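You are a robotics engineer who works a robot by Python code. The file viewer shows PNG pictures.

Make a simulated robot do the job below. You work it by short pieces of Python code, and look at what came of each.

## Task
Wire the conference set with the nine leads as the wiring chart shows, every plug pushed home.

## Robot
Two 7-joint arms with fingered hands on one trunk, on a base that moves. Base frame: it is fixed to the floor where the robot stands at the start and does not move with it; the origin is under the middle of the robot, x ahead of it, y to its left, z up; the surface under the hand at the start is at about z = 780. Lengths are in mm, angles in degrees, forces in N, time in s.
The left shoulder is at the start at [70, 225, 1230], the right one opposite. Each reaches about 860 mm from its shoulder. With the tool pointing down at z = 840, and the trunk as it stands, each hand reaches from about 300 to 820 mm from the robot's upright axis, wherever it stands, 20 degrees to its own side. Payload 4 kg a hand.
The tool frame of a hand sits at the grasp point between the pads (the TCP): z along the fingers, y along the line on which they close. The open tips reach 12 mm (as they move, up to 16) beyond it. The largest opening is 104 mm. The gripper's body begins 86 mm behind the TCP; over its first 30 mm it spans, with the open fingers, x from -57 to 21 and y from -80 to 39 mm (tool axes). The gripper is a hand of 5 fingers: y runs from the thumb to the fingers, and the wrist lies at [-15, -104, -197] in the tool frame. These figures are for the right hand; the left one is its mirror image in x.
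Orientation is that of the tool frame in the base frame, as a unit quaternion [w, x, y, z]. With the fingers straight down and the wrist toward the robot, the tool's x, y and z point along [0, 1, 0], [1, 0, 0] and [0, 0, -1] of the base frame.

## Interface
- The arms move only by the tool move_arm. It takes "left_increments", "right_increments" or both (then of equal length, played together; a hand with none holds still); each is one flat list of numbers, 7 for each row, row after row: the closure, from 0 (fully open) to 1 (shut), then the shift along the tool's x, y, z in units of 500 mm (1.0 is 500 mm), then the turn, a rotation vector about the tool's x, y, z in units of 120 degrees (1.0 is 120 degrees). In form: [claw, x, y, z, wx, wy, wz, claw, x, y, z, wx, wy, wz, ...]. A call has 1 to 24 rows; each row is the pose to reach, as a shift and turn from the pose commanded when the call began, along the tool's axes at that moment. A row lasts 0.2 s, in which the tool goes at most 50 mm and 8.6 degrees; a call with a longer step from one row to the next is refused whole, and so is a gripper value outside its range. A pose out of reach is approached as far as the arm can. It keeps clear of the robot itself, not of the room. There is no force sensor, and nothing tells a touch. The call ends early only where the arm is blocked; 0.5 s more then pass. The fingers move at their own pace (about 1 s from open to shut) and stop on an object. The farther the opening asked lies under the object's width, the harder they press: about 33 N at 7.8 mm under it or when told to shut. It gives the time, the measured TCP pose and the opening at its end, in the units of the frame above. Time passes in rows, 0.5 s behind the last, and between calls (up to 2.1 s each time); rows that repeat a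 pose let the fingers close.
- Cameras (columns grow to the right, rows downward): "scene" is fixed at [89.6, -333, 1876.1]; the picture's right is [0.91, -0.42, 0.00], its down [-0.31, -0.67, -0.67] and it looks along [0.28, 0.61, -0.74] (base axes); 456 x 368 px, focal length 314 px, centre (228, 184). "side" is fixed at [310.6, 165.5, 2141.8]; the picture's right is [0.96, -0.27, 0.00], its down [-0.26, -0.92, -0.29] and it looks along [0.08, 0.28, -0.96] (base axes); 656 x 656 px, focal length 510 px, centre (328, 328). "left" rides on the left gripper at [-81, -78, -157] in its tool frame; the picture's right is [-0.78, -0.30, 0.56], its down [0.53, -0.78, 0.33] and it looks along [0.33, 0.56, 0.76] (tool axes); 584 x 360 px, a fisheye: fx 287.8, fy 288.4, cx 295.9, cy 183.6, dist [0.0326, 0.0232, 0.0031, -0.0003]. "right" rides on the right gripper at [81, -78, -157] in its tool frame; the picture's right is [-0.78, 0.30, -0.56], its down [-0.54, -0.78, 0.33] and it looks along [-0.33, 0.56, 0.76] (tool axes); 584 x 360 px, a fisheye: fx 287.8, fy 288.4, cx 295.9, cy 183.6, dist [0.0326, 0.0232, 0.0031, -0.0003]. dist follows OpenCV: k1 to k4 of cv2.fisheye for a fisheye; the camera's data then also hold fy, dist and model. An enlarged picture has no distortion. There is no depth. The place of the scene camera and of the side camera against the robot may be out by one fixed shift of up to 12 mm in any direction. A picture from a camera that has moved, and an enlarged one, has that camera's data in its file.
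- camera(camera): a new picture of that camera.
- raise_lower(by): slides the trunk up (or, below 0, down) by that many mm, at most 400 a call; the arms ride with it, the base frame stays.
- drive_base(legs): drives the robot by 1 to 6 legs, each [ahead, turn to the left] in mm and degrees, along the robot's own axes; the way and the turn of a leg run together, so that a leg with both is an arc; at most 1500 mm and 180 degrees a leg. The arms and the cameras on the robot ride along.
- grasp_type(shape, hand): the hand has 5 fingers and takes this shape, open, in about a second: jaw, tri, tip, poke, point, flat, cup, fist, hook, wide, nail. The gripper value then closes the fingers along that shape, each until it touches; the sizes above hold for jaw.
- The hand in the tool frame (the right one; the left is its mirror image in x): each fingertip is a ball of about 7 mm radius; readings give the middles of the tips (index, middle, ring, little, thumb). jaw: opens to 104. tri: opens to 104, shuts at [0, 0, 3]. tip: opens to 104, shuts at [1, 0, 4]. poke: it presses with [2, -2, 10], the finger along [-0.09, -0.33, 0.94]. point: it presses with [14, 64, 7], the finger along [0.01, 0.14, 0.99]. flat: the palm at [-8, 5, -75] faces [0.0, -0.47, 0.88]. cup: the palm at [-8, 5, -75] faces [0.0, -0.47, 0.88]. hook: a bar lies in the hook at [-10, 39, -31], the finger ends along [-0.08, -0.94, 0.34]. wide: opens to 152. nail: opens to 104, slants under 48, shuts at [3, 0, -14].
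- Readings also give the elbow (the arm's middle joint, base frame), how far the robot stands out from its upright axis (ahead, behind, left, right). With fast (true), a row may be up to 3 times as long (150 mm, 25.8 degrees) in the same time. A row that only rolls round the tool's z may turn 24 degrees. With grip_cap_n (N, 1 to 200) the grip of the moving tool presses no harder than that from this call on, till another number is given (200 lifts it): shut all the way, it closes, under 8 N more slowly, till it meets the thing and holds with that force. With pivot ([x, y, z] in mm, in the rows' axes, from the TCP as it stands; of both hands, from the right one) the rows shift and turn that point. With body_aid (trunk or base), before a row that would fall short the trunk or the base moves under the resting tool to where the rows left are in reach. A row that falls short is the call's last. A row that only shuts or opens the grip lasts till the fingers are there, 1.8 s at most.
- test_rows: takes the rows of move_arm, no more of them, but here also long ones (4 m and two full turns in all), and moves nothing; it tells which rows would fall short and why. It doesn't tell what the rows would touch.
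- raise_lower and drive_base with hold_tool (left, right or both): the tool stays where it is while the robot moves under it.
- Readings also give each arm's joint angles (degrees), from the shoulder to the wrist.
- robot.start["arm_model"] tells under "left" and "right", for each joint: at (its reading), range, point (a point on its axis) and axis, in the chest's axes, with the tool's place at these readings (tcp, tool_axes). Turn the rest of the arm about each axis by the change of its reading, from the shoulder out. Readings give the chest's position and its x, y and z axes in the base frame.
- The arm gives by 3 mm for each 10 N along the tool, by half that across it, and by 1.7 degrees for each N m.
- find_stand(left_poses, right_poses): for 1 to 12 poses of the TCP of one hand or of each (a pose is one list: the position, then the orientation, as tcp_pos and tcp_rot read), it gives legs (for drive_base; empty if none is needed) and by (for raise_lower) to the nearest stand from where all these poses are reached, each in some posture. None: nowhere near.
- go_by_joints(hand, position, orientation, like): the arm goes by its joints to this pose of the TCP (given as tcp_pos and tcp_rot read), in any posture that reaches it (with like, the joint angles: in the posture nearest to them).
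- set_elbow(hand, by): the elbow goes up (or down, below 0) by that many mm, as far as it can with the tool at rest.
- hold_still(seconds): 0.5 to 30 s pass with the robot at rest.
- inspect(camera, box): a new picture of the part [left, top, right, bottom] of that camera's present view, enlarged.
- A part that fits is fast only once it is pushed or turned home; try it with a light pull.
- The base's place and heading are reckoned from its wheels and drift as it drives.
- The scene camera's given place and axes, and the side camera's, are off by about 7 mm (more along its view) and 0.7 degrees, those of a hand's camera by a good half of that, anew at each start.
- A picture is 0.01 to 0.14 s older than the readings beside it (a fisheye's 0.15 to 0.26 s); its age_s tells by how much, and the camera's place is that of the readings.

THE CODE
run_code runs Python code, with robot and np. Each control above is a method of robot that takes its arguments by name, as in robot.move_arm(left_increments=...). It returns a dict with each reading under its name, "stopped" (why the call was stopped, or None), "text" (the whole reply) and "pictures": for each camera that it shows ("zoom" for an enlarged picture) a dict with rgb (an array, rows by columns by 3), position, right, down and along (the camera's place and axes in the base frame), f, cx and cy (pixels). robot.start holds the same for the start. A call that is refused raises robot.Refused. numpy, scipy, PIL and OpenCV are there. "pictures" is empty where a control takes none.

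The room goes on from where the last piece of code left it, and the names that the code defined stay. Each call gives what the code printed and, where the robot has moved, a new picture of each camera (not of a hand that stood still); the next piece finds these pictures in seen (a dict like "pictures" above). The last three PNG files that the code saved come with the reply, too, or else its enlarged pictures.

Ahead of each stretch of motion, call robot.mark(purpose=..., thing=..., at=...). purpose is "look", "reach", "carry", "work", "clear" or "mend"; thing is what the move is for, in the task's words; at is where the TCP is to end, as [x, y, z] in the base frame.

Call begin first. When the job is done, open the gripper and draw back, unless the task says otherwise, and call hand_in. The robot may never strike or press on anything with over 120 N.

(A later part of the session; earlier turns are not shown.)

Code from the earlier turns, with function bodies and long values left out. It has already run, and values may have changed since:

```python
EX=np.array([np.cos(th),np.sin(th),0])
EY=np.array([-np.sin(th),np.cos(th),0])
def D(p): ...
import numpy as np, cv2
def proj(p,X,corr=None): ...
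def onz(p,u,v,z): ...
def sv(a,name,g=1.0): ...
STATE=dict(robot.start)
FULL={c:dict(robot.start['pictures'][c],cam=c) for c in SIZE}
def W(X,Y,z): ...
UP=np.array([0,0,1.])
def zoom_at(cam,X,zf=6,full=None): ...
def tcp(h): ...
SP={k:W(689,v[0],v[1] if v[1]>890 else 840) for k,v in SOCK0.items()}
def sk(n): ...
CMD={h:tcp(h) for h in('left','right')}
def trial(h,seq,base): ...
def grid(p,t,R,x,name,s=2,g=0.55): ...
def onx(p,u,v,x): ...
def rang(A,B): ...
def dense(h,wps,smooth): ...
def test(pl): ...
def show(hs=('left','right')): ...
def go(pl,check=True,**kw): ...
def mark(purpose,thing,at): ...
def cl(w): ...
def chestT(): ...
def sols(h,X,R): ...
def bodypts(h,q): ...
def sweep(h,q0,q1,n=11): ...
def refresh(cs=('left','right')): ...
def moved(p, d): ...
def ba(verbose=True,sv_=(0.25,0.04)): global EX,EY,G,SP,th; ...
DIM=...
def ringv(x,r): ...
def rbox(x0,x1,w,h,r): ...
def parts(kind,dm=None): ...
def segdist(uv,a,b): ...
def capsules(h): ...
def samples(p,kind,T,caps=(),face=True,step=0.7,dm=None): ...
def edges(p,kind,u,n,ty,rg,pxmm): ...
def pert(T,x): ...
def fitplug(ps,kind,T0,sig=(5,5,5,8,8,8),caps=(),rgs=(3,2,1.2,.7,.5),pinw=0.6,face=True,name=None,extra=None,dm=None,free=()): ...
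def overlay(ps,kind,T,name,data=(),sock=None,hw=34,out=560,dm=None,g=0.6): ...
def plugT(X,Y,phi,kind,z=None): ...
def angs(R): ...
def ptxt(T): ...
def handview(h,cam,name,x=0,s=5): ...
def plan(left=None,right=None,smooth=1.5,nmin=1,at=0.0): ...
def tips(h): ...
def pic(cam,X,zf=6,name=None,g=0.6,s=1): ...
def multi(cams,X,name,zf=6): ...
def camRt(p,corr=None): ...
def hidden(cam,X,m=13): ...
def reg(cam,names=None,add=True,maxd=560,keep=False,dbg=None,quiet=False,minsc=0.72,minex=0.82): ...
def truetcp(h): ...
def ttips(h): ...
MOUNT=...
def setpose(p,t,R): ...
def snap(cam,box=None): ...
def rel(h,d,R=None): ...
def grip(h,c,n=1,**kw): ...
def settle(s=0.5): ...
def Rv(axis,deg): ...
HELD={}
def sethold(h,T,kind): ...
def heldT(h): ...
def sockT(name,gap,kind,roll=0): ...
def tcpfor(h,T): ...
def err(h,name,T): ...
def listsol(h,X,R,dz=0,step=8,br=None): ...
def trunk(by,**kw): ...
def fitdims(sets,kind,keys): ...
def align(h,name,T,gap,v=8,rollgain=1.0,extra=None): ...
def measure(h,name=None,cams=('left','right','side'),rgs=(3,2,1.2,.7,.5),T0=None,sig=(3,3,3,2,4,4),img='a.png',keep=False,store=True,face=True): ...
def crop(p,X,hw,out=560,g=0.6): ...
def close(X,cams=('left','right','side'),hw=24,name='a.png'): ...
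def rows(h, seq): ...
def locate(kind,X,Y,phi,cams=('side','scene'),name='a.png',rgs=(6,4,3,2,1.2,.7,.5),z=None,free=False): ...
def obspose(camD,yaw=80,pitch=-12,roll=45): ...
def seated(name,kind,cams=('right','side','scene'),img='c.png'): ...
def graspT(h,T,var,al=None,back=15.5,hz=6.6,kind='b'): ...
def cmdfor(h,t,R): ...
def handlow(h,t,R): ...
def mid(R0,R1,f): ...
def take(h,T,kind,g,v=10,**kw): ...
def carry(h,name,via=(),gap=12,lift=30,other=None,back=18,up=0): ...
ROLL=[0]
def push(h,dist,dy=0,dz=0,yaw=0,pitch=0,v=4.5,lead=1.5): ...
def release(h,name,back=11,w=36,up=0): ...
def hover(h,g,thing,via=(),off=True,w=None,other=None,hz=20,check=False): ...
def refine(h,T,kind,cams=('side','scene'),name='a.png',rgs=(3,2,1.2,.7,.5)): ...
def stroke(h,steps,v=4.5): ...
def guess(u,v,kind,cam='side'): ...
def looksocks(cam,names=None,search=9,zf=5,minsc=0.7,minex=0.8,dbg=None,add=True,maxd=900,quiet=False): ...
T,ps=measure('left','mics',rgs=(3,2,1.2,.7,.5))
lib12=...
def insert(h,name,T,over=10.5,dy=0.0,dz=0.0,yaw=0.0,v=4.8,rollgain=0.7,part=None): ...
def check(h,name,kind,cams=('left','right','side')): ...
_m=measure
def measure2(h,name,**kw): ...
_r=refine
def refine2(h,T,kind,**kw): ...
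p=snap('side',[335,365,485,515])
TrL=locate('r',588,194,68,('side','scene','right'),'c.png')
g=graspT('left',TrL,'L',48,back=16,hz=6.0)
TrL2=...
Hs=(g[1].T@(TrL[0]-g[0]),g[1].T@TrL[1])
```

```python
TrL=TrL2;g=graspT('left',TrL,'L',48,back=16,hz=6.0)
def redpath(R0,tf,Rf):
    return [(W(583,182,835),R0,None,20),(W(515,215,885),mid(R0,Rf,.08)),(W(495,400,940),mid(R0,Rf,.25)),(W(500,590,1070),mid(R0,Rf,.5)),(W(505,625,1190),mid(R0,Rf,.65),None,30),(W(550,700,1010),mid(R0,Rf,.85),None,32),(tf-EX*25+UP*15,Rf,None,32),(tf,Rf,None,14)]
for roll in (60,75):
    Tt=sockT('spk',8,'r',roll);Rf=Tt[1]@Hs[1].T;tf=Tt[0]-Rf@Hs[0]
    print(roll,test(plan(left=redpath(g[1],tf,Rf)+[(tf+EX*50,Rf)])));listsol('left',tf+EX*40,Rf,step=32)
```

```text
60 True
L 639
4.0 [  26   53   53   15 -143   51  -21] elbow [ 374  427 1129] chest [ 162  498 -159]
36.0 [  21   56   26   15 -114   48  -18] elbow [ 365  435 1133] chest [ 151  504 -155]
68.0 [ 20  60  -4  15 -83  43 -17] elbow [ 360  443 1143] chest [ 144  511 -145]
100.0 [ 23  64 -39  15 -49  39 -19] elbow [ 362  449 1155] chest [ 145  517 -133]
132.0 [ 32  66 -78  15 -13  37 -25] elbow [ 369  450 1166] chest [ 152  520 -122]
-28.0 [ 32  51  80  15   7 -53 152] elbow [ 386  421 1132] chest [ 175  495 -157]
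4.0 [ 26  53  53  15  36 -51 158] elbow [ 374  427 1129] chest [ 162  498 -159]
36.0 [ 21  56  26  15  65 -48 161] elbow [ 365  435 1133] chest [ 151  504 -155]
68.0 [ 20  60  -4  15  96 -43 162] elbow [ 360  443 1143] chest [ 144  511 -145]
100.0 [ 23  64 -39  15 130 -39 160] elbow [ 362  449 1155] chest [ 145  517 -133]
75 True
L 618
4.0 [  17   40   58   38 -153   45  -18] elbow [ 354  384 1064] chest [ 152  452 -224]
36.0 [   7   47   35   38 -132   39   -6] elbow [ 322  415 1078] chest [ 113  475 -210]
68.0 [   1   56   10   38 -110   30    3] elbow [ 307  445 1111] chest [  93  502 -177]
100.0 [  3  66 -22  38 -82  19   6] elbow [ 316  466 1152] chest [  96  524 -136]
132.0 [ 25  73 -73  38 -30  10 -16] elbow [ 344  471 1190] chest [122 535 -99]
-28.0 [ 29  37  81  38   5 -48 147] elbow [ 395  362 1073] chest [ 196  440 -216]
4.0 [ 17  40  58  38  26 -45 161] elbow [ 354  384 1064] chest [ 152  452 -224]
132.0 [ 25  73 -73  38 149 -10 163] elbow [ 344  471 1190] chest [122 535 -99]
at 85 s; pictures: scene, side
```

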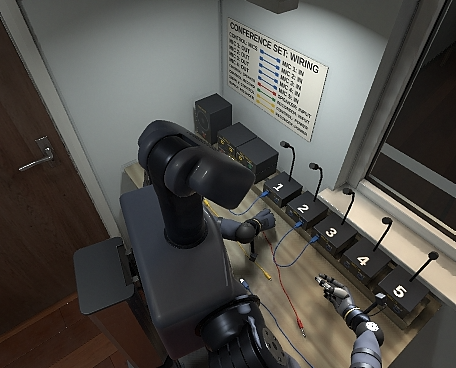

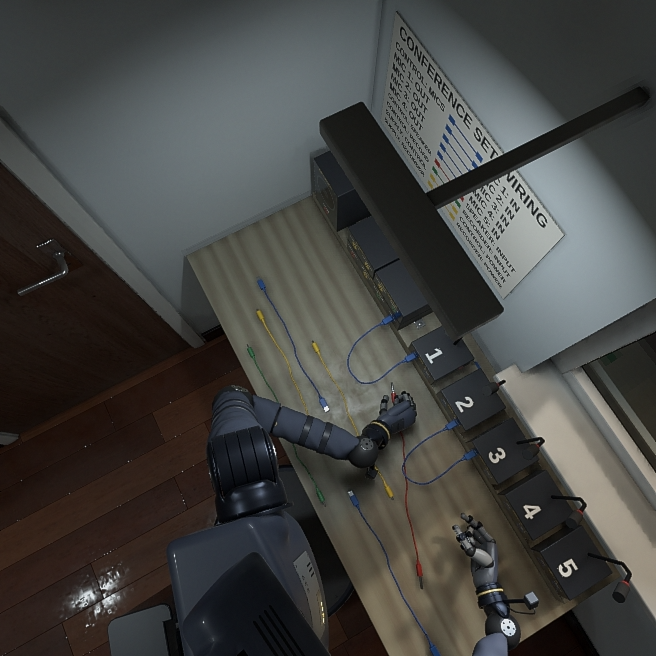

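```python
if take('left',TrL,'r',g):
    ROLL[0]=80;tg=cmdfor('left',*tcpfor('left',sockT('spk',9,'r',80)));wp=redpath(CMD['left'][1],*tg)
    mark('carry','red lead to SPEAKER: INPUT',tg[0])
    go(plan(left=wp[:5]));settle()
    multi(['side','scene','right'],W(520,480,850),'a.png',3)
    pic('left',tcp('left')[0],6,'b.png');print(STATE['left_fingertips'])
```

```text
left tcp [585.6 188.8 790.6] off cmd [-2.0, -1.44, 1.06] 0.36 deg w 6.1 q [-11, 28, -31, 105, -43, -66, 26] elb [220 327 994] chest z 1289.3 t 87.7
tips in plug [[-15.8, -10.1, -1.2], [-14.6, 11.7, 1.1]]
left tcp [ 500.9  623.3 1189.4] off cmd [-4.13, -1.71, -0.6] 0.24 deg w 0.1 q [-49, 46, 89, 116, 64, -83, -115] elb [ 122  459 1147] chest z 1289.3 t 92.6
[[-2.3, 4.1, 4.4], [8.2, -3.1, -57.8], [25.2, -5.7, -63.6], [37.2, -5.8, -69.5], [3.9, -0.4, 0.5]]
at 93 s; pictures: scene, left, side, a.png, b.png
```

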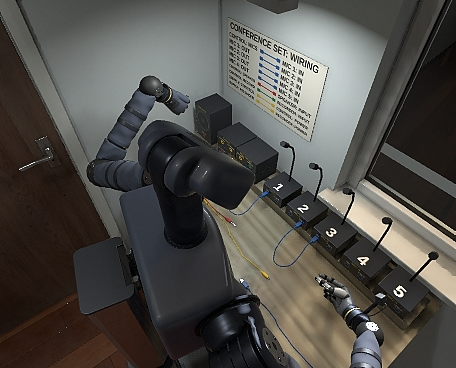

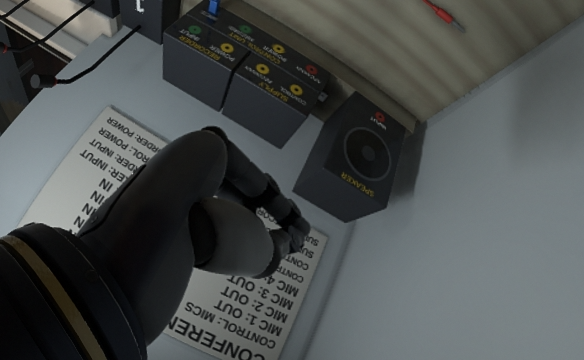

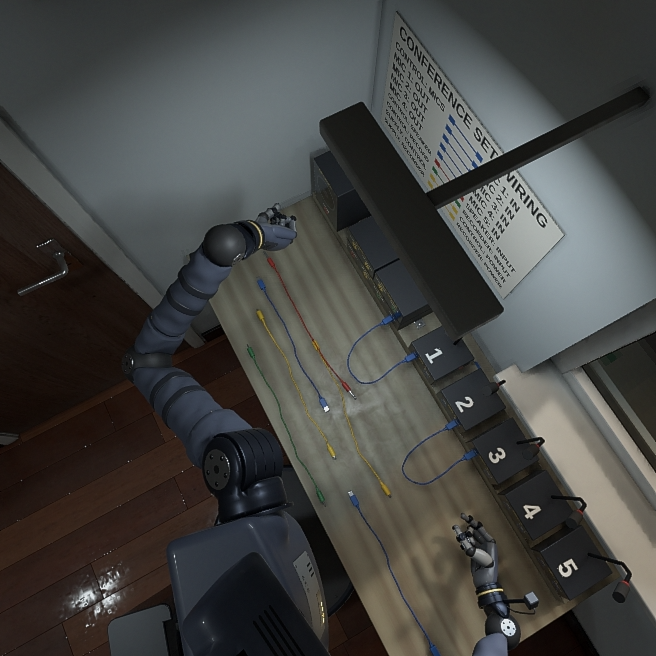

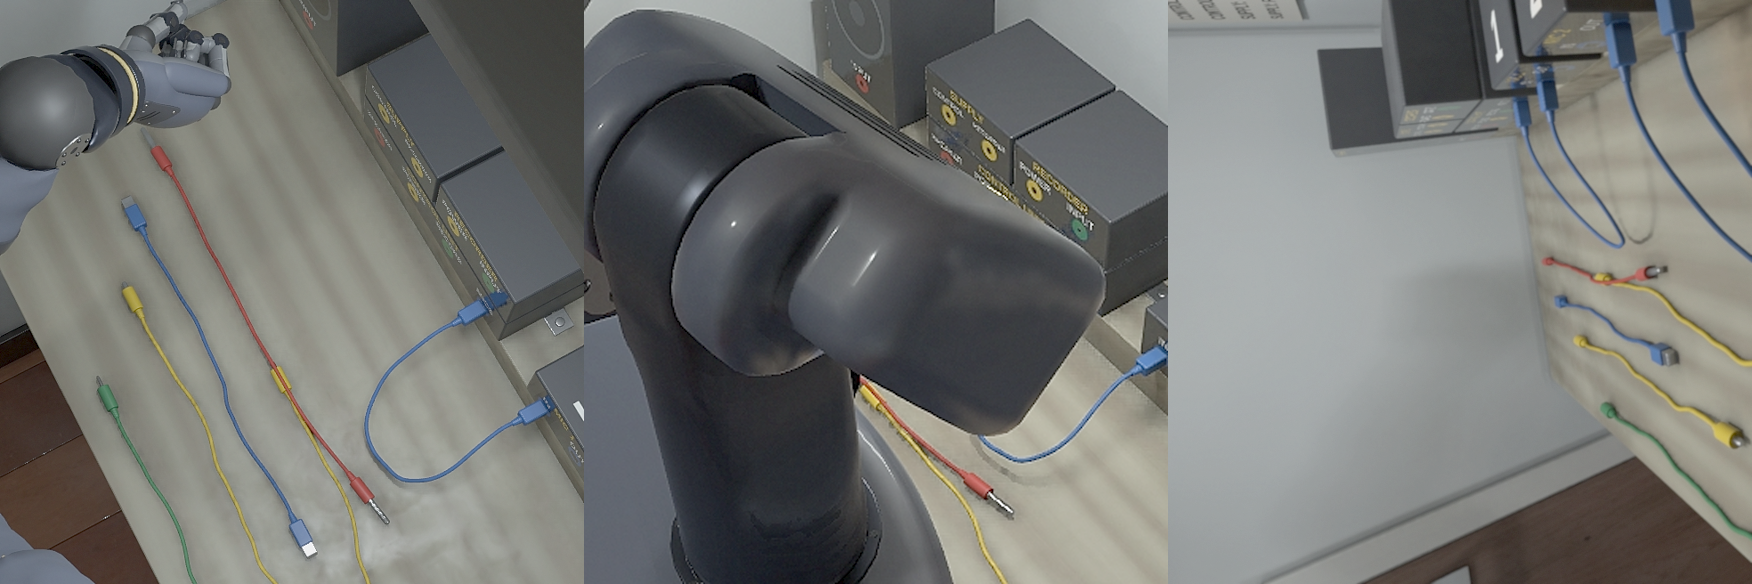

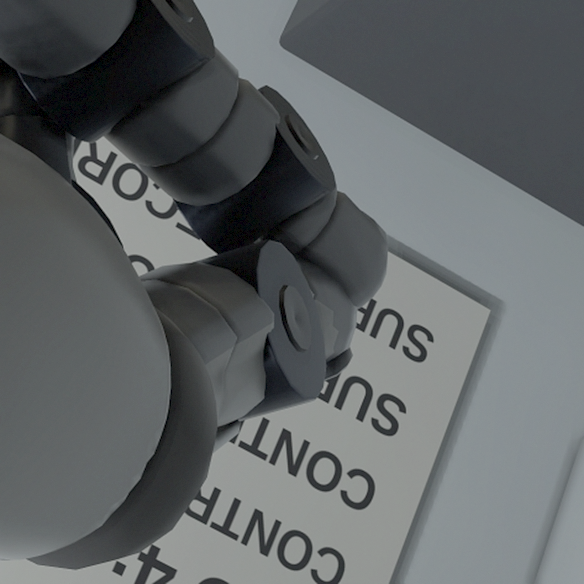

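```python
HELD.pop('left',None);reg('left',add=False,maxd=700)
TrL=locate('r',*guess(271,262,'r'),('side','left'));TrR=locate('r',*guess(346,387,'r'),('side','scene','right'),'b.png')
g=graspT('left',TrL,'L',45,back=15,hz=6.0);print(handlow('left',*g))
print(hover('left',g,'red',via=[((495,660,1000),0.6)],off=False,w=cl(34),check=True));listsol('left',*g,step=32)
pw=snap('side',[170,170,330,330]);print(D(onz(pw,*proj(pw,onz(FULL['side'],250,226,780)),780)));sv(255*(pw['rgb']/255.)**.6,'c.png')
```

```text
reg left ['record', 'cpower', 'cspk', 'rinput', 'rpower', 'srec', 'sctl', 'spk'] [0.49, -1.29, 0.81, 0.11, 0.06, 0.05] rms 0.4
guess [476.9 701.2 787. ] 93
shoulder [475.96, 714.73, 787.05] yaw/pitch/roll [93.4, -0.3, 0.0] centre [476.7 701.8 787.1] [('side', 136, 0.1), ('left', 174, 0.1)]
guess [490.4 281.7 787. ] -81
shoulder [492.46, 267.71, 786.54] yaw/pitch/roll [-81.4, 0.1, 0.0] centre [490.5 280.6 786.5] [('side', 203, 0.07), ('scene', 189, 0.05), ('right', 114, 0.06)]
{'cam': [395, 515, 845], 'wrist': [370, 567, 935], 'idxPIP': [514, 673, 809], 'littleDIP': [475, 699, 847]}
True
L 544
-28.0 [  18   15  100   71 -150   46   56] elbow [340 262 991] chest [ 165  330 -298]
4.0 [   0   15   79   71 -142   36   80] elbow [250 283 976] chest [  72  331 -312]
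36.0 [ -17   21   58   71 -143   24  110] elbow [ 175  333 1000] chest [ -11  363 -288]
100.0 [ -44   49   19   71  152   18 -128] elbow [ 150  459 1127] chest [ -62  480 -161]
132.0 [-49  67  -2  71 141  29 -88] elbow [ 208  495 1191] chest [-14 528 -98]
-28.0 [  18   15  100   71   29  -46 -123] elbow [340 262 991] chest [ 165  330 -298]
4.0 [  0  15  79  71  37 -36 -99] elbow [250 283 976] chest [  72  331 -312]
36.0 [-17  21  58  71  36 -24 -69] elbow [ 175  333 1000] chest [ -11  363 -288]
68.0 [-32  33  38  71  13 -15 -17] elbow [ 138  399 1056] chest [ -61  419 -232]
100.0 [-44  49  19  71 -27 -18  51] elbow [ 150  459 1127] chest [ -62  480 -161]
132.0 [-49  67  -2  71 -38 -29  91] elbow [ 208  495 1191] chest [-14 528 -98]
[475.6 840.  780. ]
at 93 s; pictures: scene, side, a.png, b.png, c.png
```

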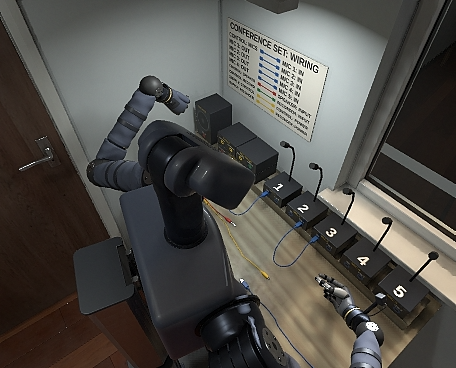

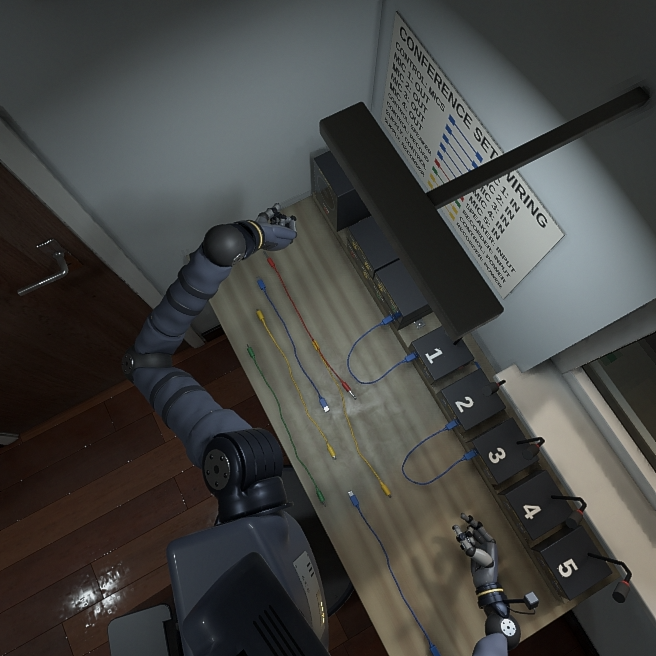

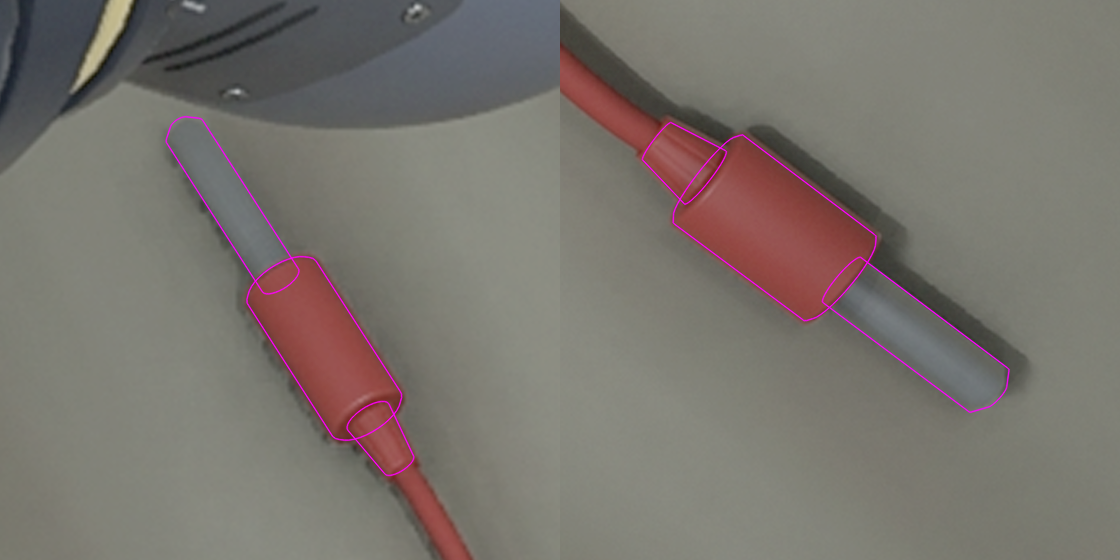

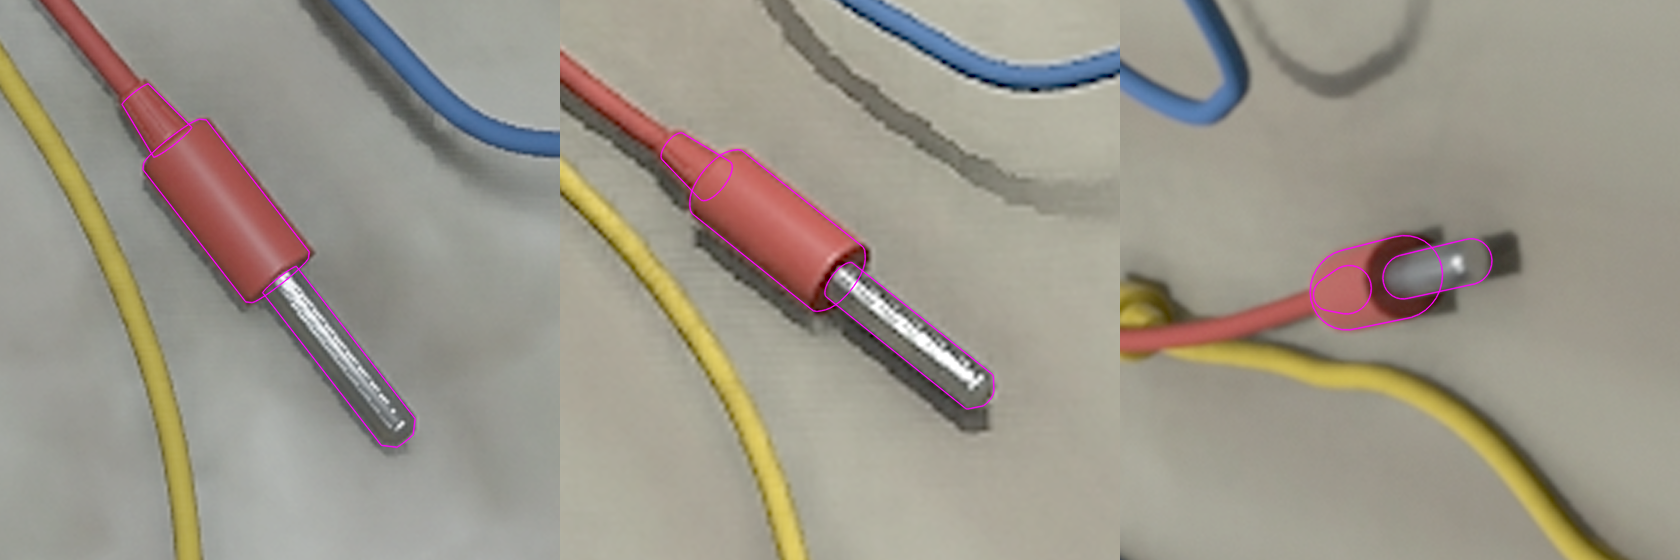

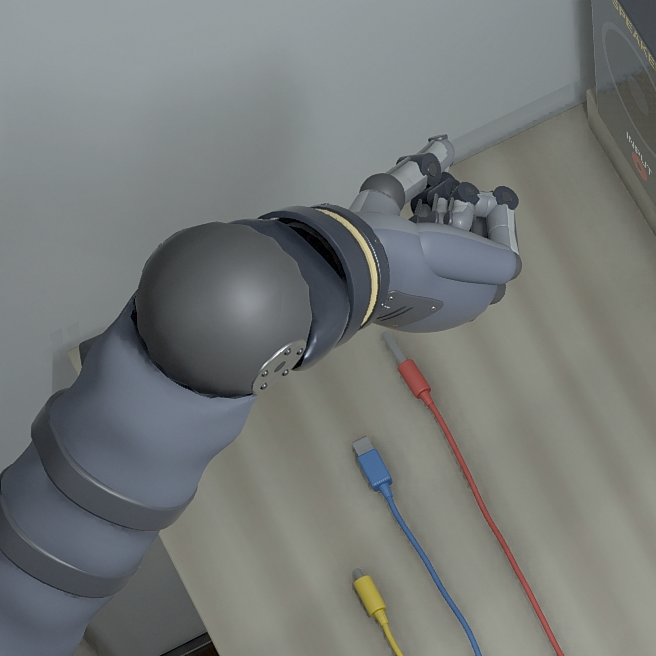

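```python
import inspect as _insp
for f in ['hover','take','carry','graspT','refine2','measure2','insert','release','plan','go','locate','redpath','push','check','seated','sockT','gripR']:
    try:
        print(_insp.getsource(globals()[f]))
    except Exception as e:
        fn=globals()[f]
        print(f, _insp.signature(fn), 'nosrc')
a=snap('side'); b=snap('scene')
```

```text
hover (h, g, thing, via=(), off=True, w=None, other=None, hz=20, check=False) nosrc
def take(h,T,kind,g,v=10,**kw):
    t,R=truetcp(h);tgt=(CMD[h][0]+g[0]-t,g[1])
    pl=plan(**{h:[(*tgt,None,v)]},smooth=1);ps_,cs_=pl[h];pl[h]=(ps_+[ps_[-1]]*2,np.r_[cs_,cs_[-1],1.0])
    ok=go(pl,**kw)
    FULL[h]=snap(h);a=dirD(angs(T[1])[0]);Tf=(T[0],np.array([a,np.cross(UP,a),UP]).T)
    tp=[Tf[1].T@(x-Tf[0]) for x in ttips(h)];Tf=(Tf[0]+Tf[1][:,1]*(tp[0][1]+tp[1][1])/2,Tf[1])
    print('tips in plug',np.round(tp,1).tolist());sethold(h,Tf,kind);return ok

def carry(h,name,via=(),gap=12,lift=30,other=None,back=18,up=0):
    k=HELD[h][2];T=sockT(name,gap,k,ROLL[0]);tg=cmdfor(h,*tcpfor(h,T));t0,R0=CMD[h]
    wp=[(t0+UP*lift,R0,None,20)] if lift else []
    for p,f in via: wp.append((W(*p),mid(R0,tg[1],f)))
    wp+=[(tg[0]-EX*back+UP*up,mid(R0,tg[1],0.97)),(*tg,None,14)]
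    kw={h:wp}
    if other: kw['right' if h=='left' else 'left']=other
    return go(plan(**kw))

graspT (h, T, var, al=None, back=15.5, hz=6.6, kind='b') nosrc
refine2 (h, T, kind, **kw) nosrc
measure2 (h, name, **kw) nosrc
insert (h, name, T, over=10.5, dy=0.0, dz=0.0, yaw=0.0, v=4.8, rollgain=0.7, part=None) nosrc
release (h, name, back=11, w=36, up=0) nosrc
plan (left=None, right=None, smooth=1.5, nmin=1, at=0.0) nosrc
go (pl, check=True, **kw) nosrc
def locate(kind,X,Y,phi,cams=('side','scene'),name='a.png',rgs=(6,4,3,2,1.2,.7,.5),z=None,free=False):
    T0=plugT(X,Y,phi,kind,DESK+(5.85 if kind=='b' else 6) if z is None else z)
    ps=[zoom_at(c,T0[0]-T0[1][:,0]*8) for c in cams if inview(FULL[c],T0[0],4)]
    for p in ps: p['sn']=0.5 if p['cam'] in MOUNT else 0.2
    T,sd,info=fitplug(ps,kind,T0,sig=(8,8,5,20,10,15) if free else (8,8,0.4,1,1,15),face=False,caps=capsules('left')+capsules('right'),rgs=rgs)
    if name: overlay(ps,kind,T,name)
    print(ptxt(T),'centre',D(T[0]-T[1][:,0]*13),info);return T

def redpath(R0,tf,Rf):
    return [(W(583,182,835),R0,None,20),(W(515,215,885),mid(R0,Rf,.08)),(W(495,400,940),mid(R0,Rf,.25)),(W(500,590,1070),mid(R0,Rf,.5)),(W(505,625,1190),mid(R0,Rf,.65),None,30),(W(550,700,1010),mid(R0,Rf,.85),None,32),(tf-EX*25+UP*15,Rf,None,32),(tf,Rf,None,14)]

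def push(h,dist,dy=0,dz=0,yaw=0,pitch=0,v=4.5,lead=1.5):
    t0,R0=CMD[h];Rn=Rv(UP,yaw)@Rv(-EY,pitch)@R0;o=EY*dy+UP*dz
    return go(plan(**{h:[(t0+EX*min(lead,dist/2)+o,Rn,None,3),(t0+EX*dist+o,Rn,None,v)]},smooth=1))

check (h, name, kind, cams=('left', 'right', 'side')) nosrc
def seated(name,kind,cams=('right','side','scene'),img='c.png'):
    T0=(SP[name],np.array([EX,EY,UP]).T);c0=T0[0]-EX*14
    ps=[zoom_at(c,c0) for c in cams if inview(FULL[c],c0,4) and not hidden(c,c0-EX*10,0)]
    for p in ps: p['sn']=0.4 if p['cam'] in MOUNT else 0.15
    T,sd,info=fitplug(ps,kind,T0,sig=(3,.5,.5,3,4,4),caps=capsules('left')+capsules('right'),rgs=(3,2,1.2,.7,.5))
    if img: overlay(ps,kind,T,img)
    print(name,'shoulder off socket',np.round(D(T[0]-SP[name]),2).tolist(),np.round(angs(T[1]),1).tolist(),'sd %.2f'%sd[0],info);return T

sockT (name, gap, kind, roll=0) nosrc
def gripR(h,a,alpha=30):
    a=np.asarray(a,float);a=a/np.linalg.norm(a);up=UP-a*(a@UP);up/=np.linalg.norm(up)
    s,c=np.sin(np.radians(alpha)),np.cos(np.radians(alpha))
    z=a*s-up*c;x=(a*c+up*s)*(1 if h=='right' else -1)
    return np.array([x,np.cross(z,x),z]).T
at 93 s; pictures: none, as the robot has not moved
```

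```python
from PIL import Image
for c in ['side','scene','left']:
    p=snap(c)
    im=Image.fromarray(np.asarray(p['rgb']).astype('uint8'))
    im=im.resize((im.width*2,im.height*2),Image.LANCZOS); im.save(f'v_{c}.png')
print(D(tcp('left')[0]) if isinstance(tcp('left'),tuple) else tcp('left'))
```

```text
[ 500.6  624.  1190. ]
at 93 s; pictures: v_side.png, v_scene.png, v_left.png
```

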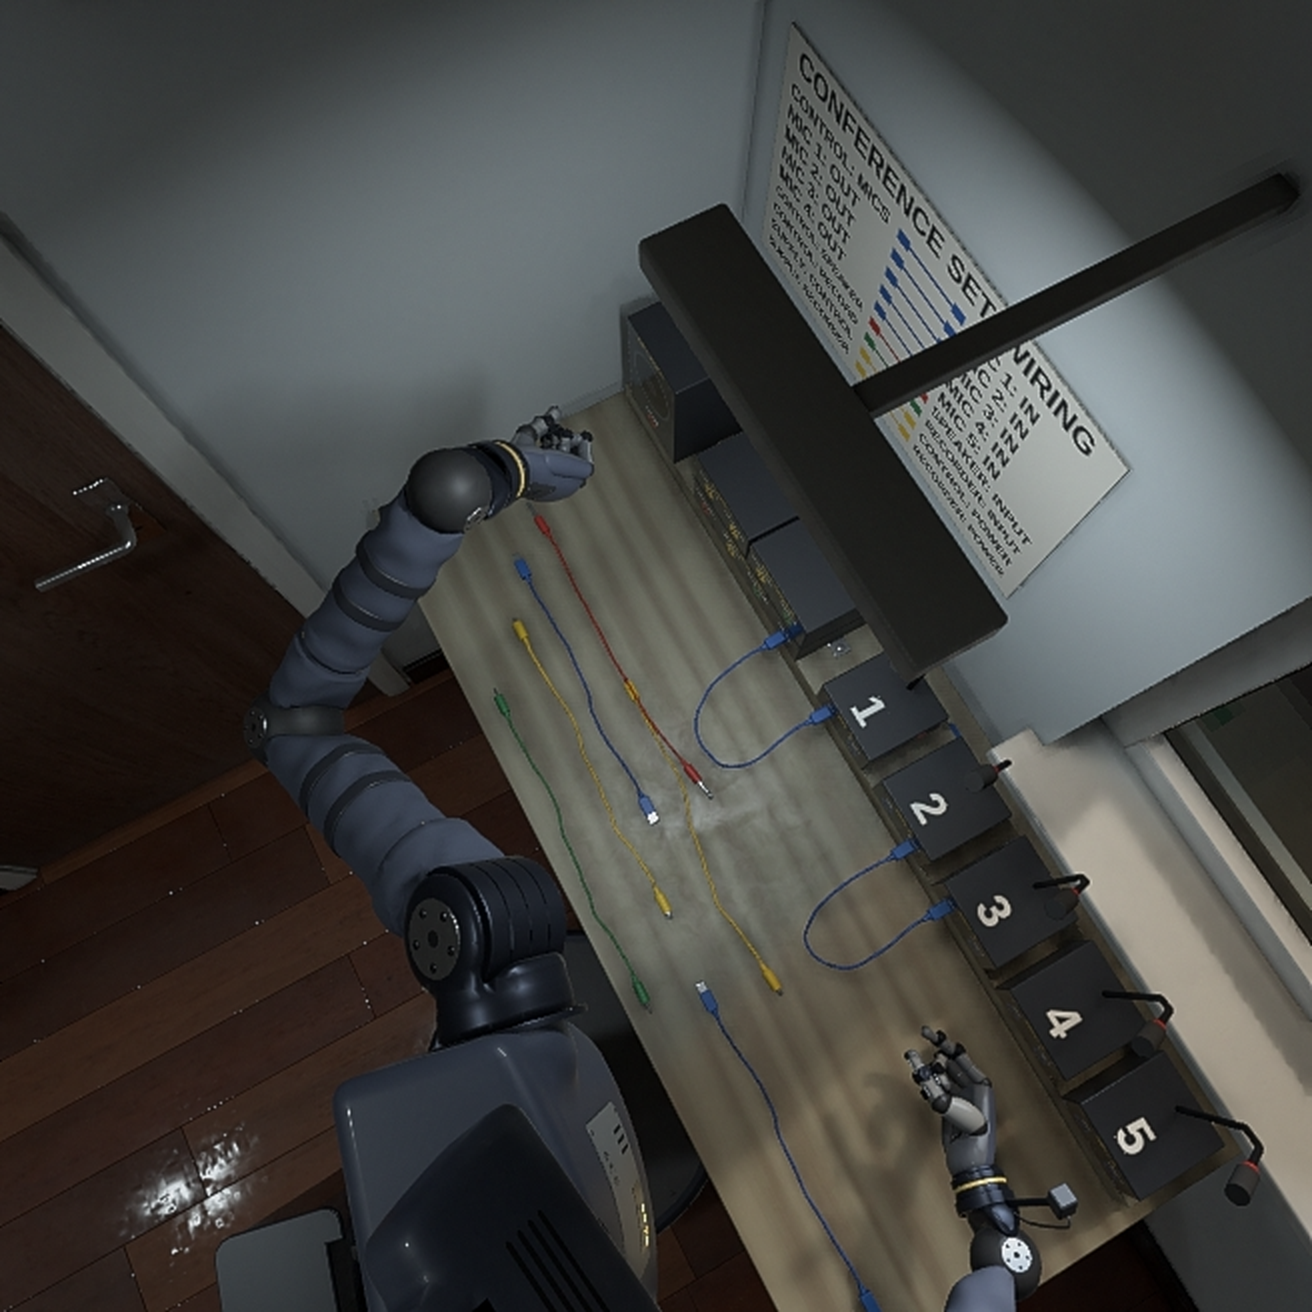

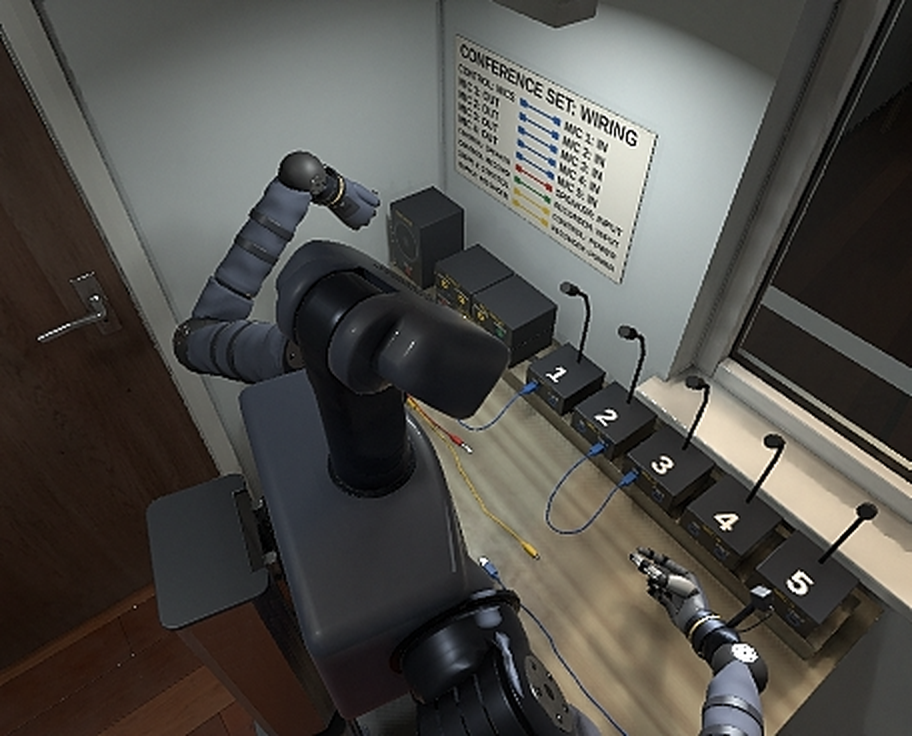

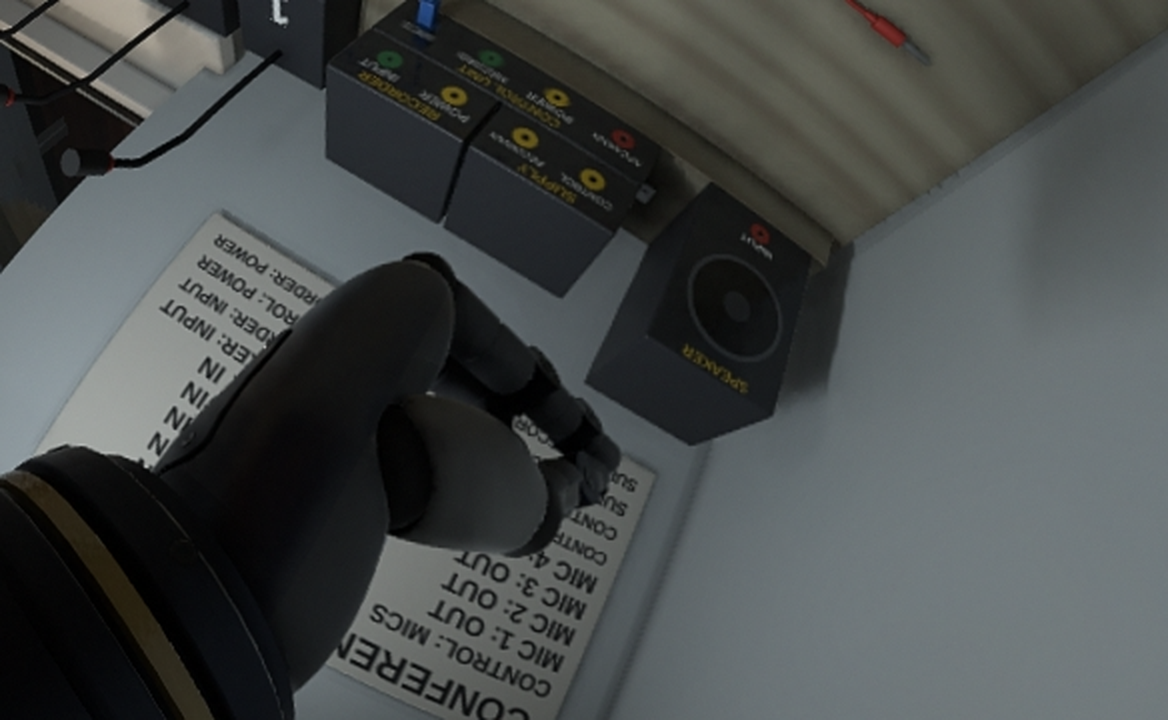

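```python
print(ptxt(TrL))
g=graspT('left',TrL,'L',45,back=15,hz=6.0)
print(D(g[0]),handlow('left',*g))
mark('mend','red lead',g[0])
r=hover('left',g,'red lead',via=[((495,660,1000),0.6)],off=False,w=cl(34),check=True)
print(r)
```

```text
shoulder [475.96, 714.73, 787.05] yaw/pitch/roll [93.4, -0.3, 0.0]
[477.5 698.2 789.7] {'cam': [395, 515, 845], 'wrist': [370, 567, 935], 'idxPIP': [514, 673, 809], 'littleDIP': [475, 699, 847]}
True
at 93 s; pictures: scene, side
```

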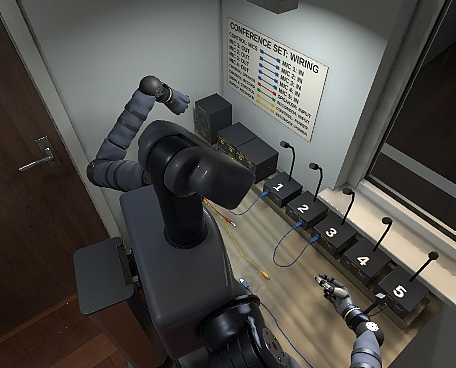

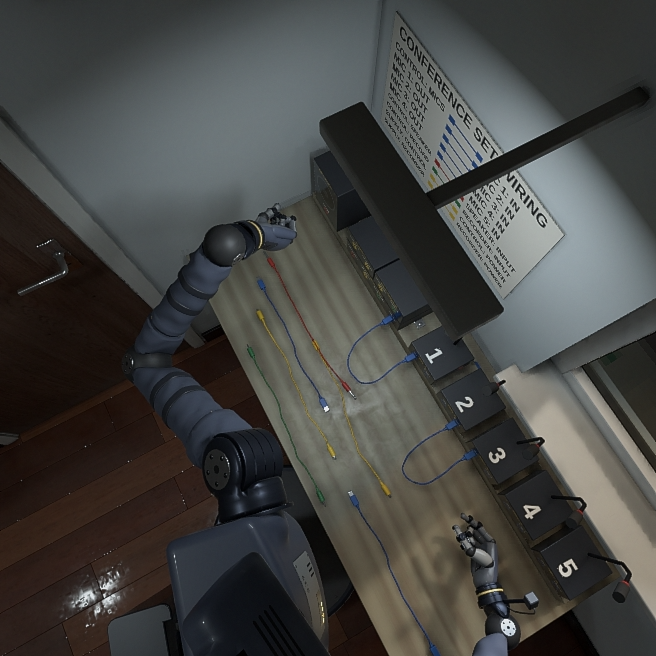

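```python
_mark=mark
def hover2(h,g,thing,purpose='reach',**kw):
    global mark
    mark=lambda p,t,a:_mark(purpose,t,a)
    try: return hover(h,g,thing,**kw)
    finally: mark=_mark
r=hover2('left',g,'red lead','mend',via=[((495,660,1000),0.6)],off=False,w=cl(34))
print(r); show()
T=refine2('left',TrL,'r')
```

```text
left tcp [479.1 698.8 810.5] off cmd [-2.78, -0.59, -1.19] 0.25 deg w 31.7 q [-11, 18, 68, 75, 35, -33, -80] elb [203 308 984] chest z 1289.2 t 96.4
True
left tcp [479.1 698.8 810.5] off cmd [-2.78, -0.59, -1.19] 0.25 deg w 31.7 q [-11, 18, 68, 75, 35, -33, -80] elb [203 308 984] chest z 1289.2 t 96.4
right tcp [ 559.4 -142.4  866.7] off cmd [-0.49, 0.36, 0.89] 0.15 deg w 28.3 q [32, 32, -62, 72, -53, 45, -155] elb [ 248 -450 1050] chest z 1289.2 t 96.4
reg left ['spk'] [1.23, -0.93, 0.1, 0.09, 0.13, 0.07] rms 0.4
shoulder [473.88, 710.11, 787.46] yaw/pitch/roll [93.1, -0.1, -0.0] centre [474.6 697.1 787.5] [('left', 107, 0.09)]
tips in plug [[-10.1, -29.1, 20.0], [-9.3, 19.7, 18.2]]
at 97 s; pictures: scene, left, side, a.png
```

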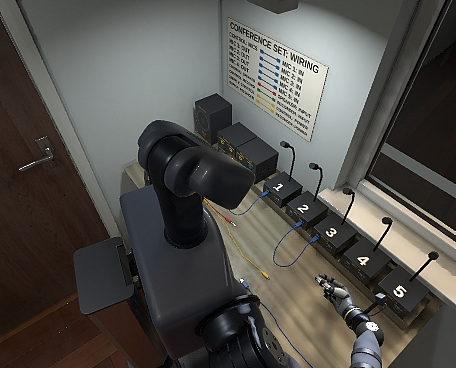

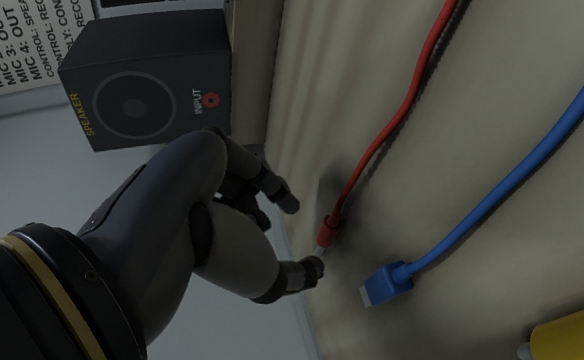

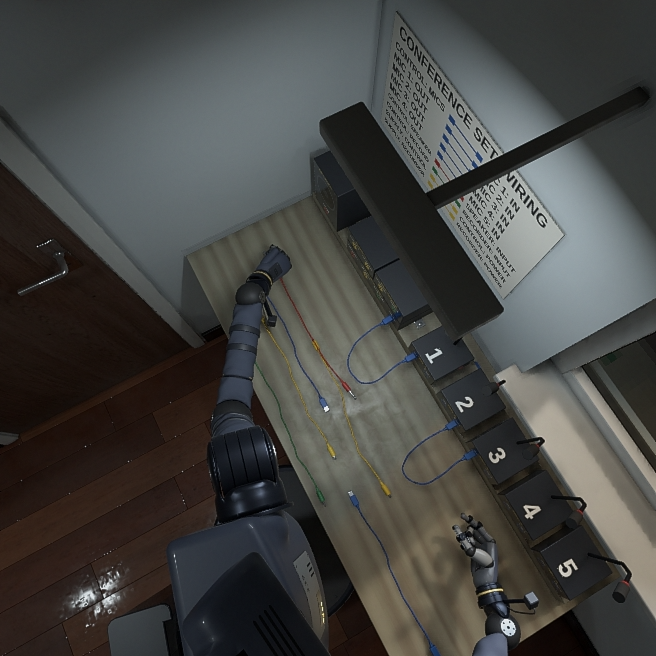

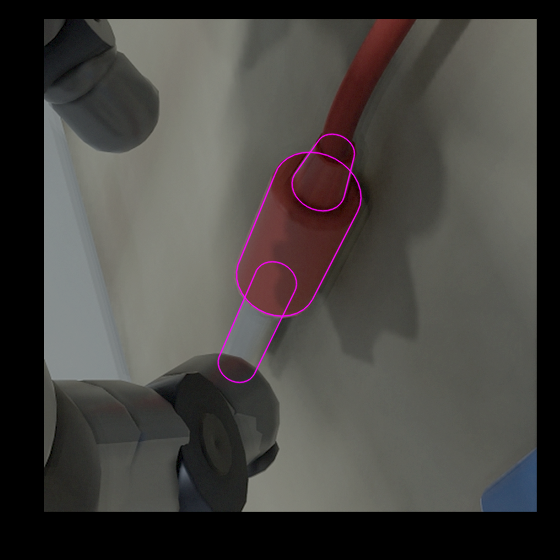

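```python
Tn=(W(475.3,713.2,786.5),T[1])
g=graspT('left',Tn,'L',45,back=15,hz=5.6)
print(D(g[0]))
mark('mend','red lead',g[0])
take('left',Tn,'r',g,grip_cap_n=15)
show(('left',))
settle()
print(np.round([D(x) for x in ttips('left')],1))
pic('left',Tn[0]-Tn[1][:,0]*12,name='a.png')
```

```text
[476.7 696.7 789.3]
left tcp [475.5 697.1 792.4] off cmd [-3.52, -0.89, 0.49] 0.20 deg w 4.0 q [-12, 18, 66, 72, 39, -29, -82] elb [197 310 989] chest z 1289.2 t 99.1
tips in plug [[-15.3, -6.4, -1.0], [-14.3, 14.2, 2.4]]
left tcp [475.5 697.1 792.4] off cmd [-3.52, -0.89, 0.49] 0.20 deg w 4.0 q [-12, 18, 66, 72, 39, -29, -82] elb [197 310 989] chest z 1289.2 t 99.1
[[483.9 698.9 786.6]
 [462.7 698.5 789.8]]
at 100 s; pictures: scene, left, side, a.png
```

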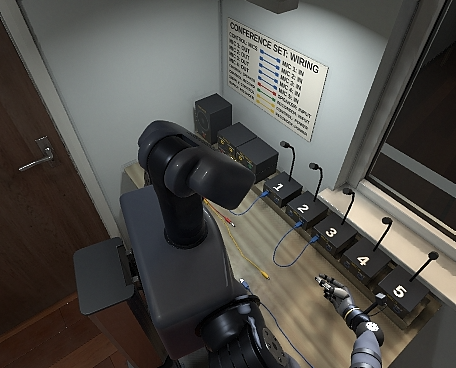

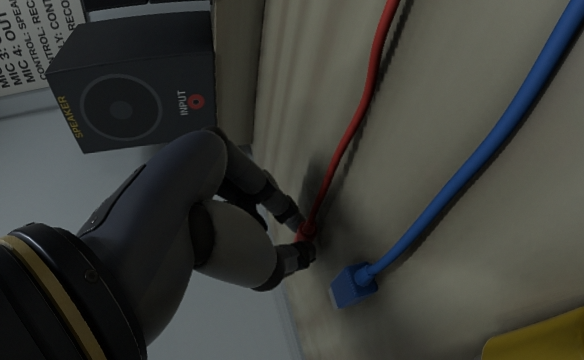

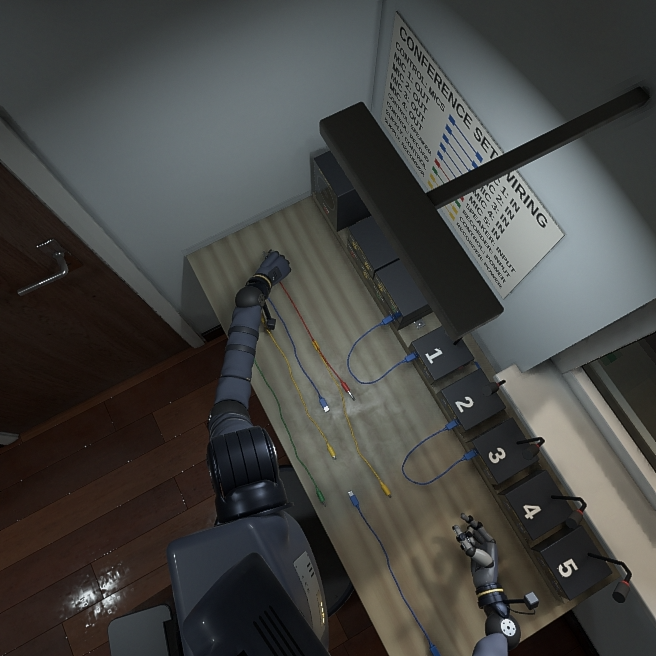

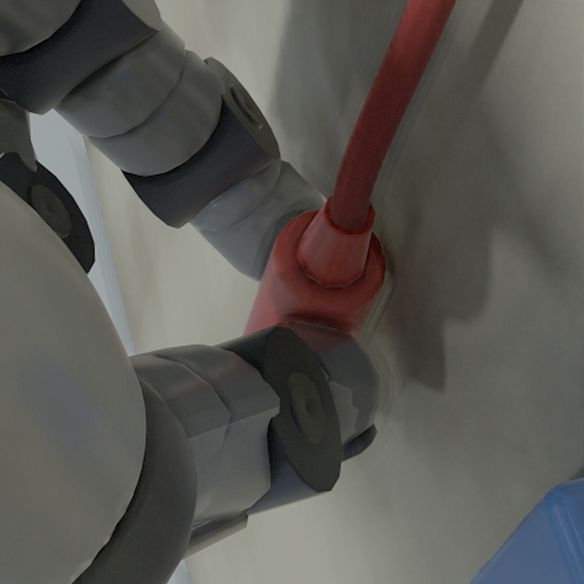

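```python
print(STATE.keys())
print(STATE.get('text','')[:3000] if isinstance(STATE,dict) else '')
```

```text
dict_keys(['stopped', 'text', 'clock', 'left_tcp_pos', 'left_tcp_rot', 'left_gripper_width', 'left_shape', 'left_fingertips', 'left_joint angles', 'left_elbow', 'right_tcp_pos', 'right_tcp_rot', 'right_gripper_width', 'right_shape', 'right_fingertips', 'right_joint angles', 'right_elbow', 'trunk travel left (down, up)', 'robot x, y, heading', 'stands out', 'chest position', 'chest axes', 'pictures', 'arm_model', "left joints allow a turn about the tool's z of", "right joints allow a turn about the tool's z of"])
clock: 99.7
left_tcp_pos: [309.9, 784.3, 792.6]
left_tcp_rot: [-0.292, 0.565, 0.731, 0.249]
left_gripper_width: 1.6
left_shape: tip
left_fingertips: [[-1.1, 8.0, 5.3], [7.4, -2.7, -55.0], [24.8, -6.3, -63.8], [35.8, -6.8, -68.5], [1.6, -13.1, 2.5]]
left_joint angles: [-11.9, 18.5, 66.0, 72.0, 38.9, -29.4, -81.9]
left_elbow: [124.5, 346.3, 989.4]
right_tcp_pos: [576.9, -15.7, 866.7]
right_tcp_rot: [0.696, -0.561, -0.419, -0.157]
right_gripper_width: 28.3
right_shape: tip
right_fingertips: [[0.2, 22.0, 4.0], [-8.7, -3.7, -47.1], [-25.0, -7.5, -55.8], [-36.2, -7.9, -62.0], [-0.2, -23.7, 2.9]]
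right_joint angles: [31.8, 32.3, -62.4, 71.7, -52.8, 44.9, -154.6]
right_elbow: [341.8, -385.0, 1050.1]
trunk travel left (down, up): [-785.0, 155.0]
robot x, y, heading: [113.8, -1.6, 0.1]
stands out: [541.0, 270.0, 801.0, 466.0]
chest position: [108.6, 0.1, 1289.2]
chest axes: [[1.0, -0.0002, 0.0], [0.0002, 1.0, 0.0003], [0.0, -0.0003, 1.0]]
at 100 s; pictures: none, as the robot has not moved
```

```python
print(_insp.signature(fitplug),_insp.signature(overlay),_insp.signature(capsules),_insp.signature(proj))
for c in ['left','right']: FULL[c]=snap(c)
c0=Tn[0]-Tn[1][:,0]*14
ps=[zoom_at(c,c0) for c in ['left','right']]
for p in ps: p['sn']=0.5
Tq,sd,info=fitplug(ps[:1],'r',(W(473.3,713.2,786.5),T[1]),sig=(2,3,3,10,10,15),face=False,caps=capsules('left'),rgs=(4,3,2,1.2,.7,.5))
print(ptxt(Tq),sd,info)
print([np.round(Tq[1].T@(x-Tq[0]),1) for x in ttips('left')])
import cv2
ims=[]
for p in ps:
    im=np.asarray(p['rgb']).astype(float)/255; im=(im**0.6*255).astype('uint8').copy()
    for x in ttips('left'):
        uv=proj(p,x); uv=np.ravel(uv); r=p['f']*7/np.linalg.norm(x-np.array(p['position']))
        cv2.circle(im,(int(uv[0]),int(uv[1])),int(r),(0,255,0),1)
    ims.append(im)
Image.fromarray(np.hstack([cv2.resize(i,(700,700)) for i in ims])).save('b.png')
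overlay(ps,'r',Tq,'a.png')
```

```text
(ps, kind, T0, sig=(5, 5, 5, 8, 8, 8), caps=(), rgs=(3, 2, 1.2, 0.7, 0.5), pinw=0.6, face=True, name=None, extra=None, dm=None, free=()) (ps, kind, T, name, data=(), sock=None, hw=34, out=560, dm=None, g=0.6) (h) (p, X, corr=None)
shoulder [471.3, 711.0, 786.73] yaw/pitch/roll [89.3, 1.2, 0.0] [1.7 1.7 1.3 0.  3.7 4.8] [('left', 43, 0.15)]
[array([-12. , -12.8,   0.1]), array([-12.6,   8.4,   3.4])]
at 100 s; pictures: b.png, a.png
```

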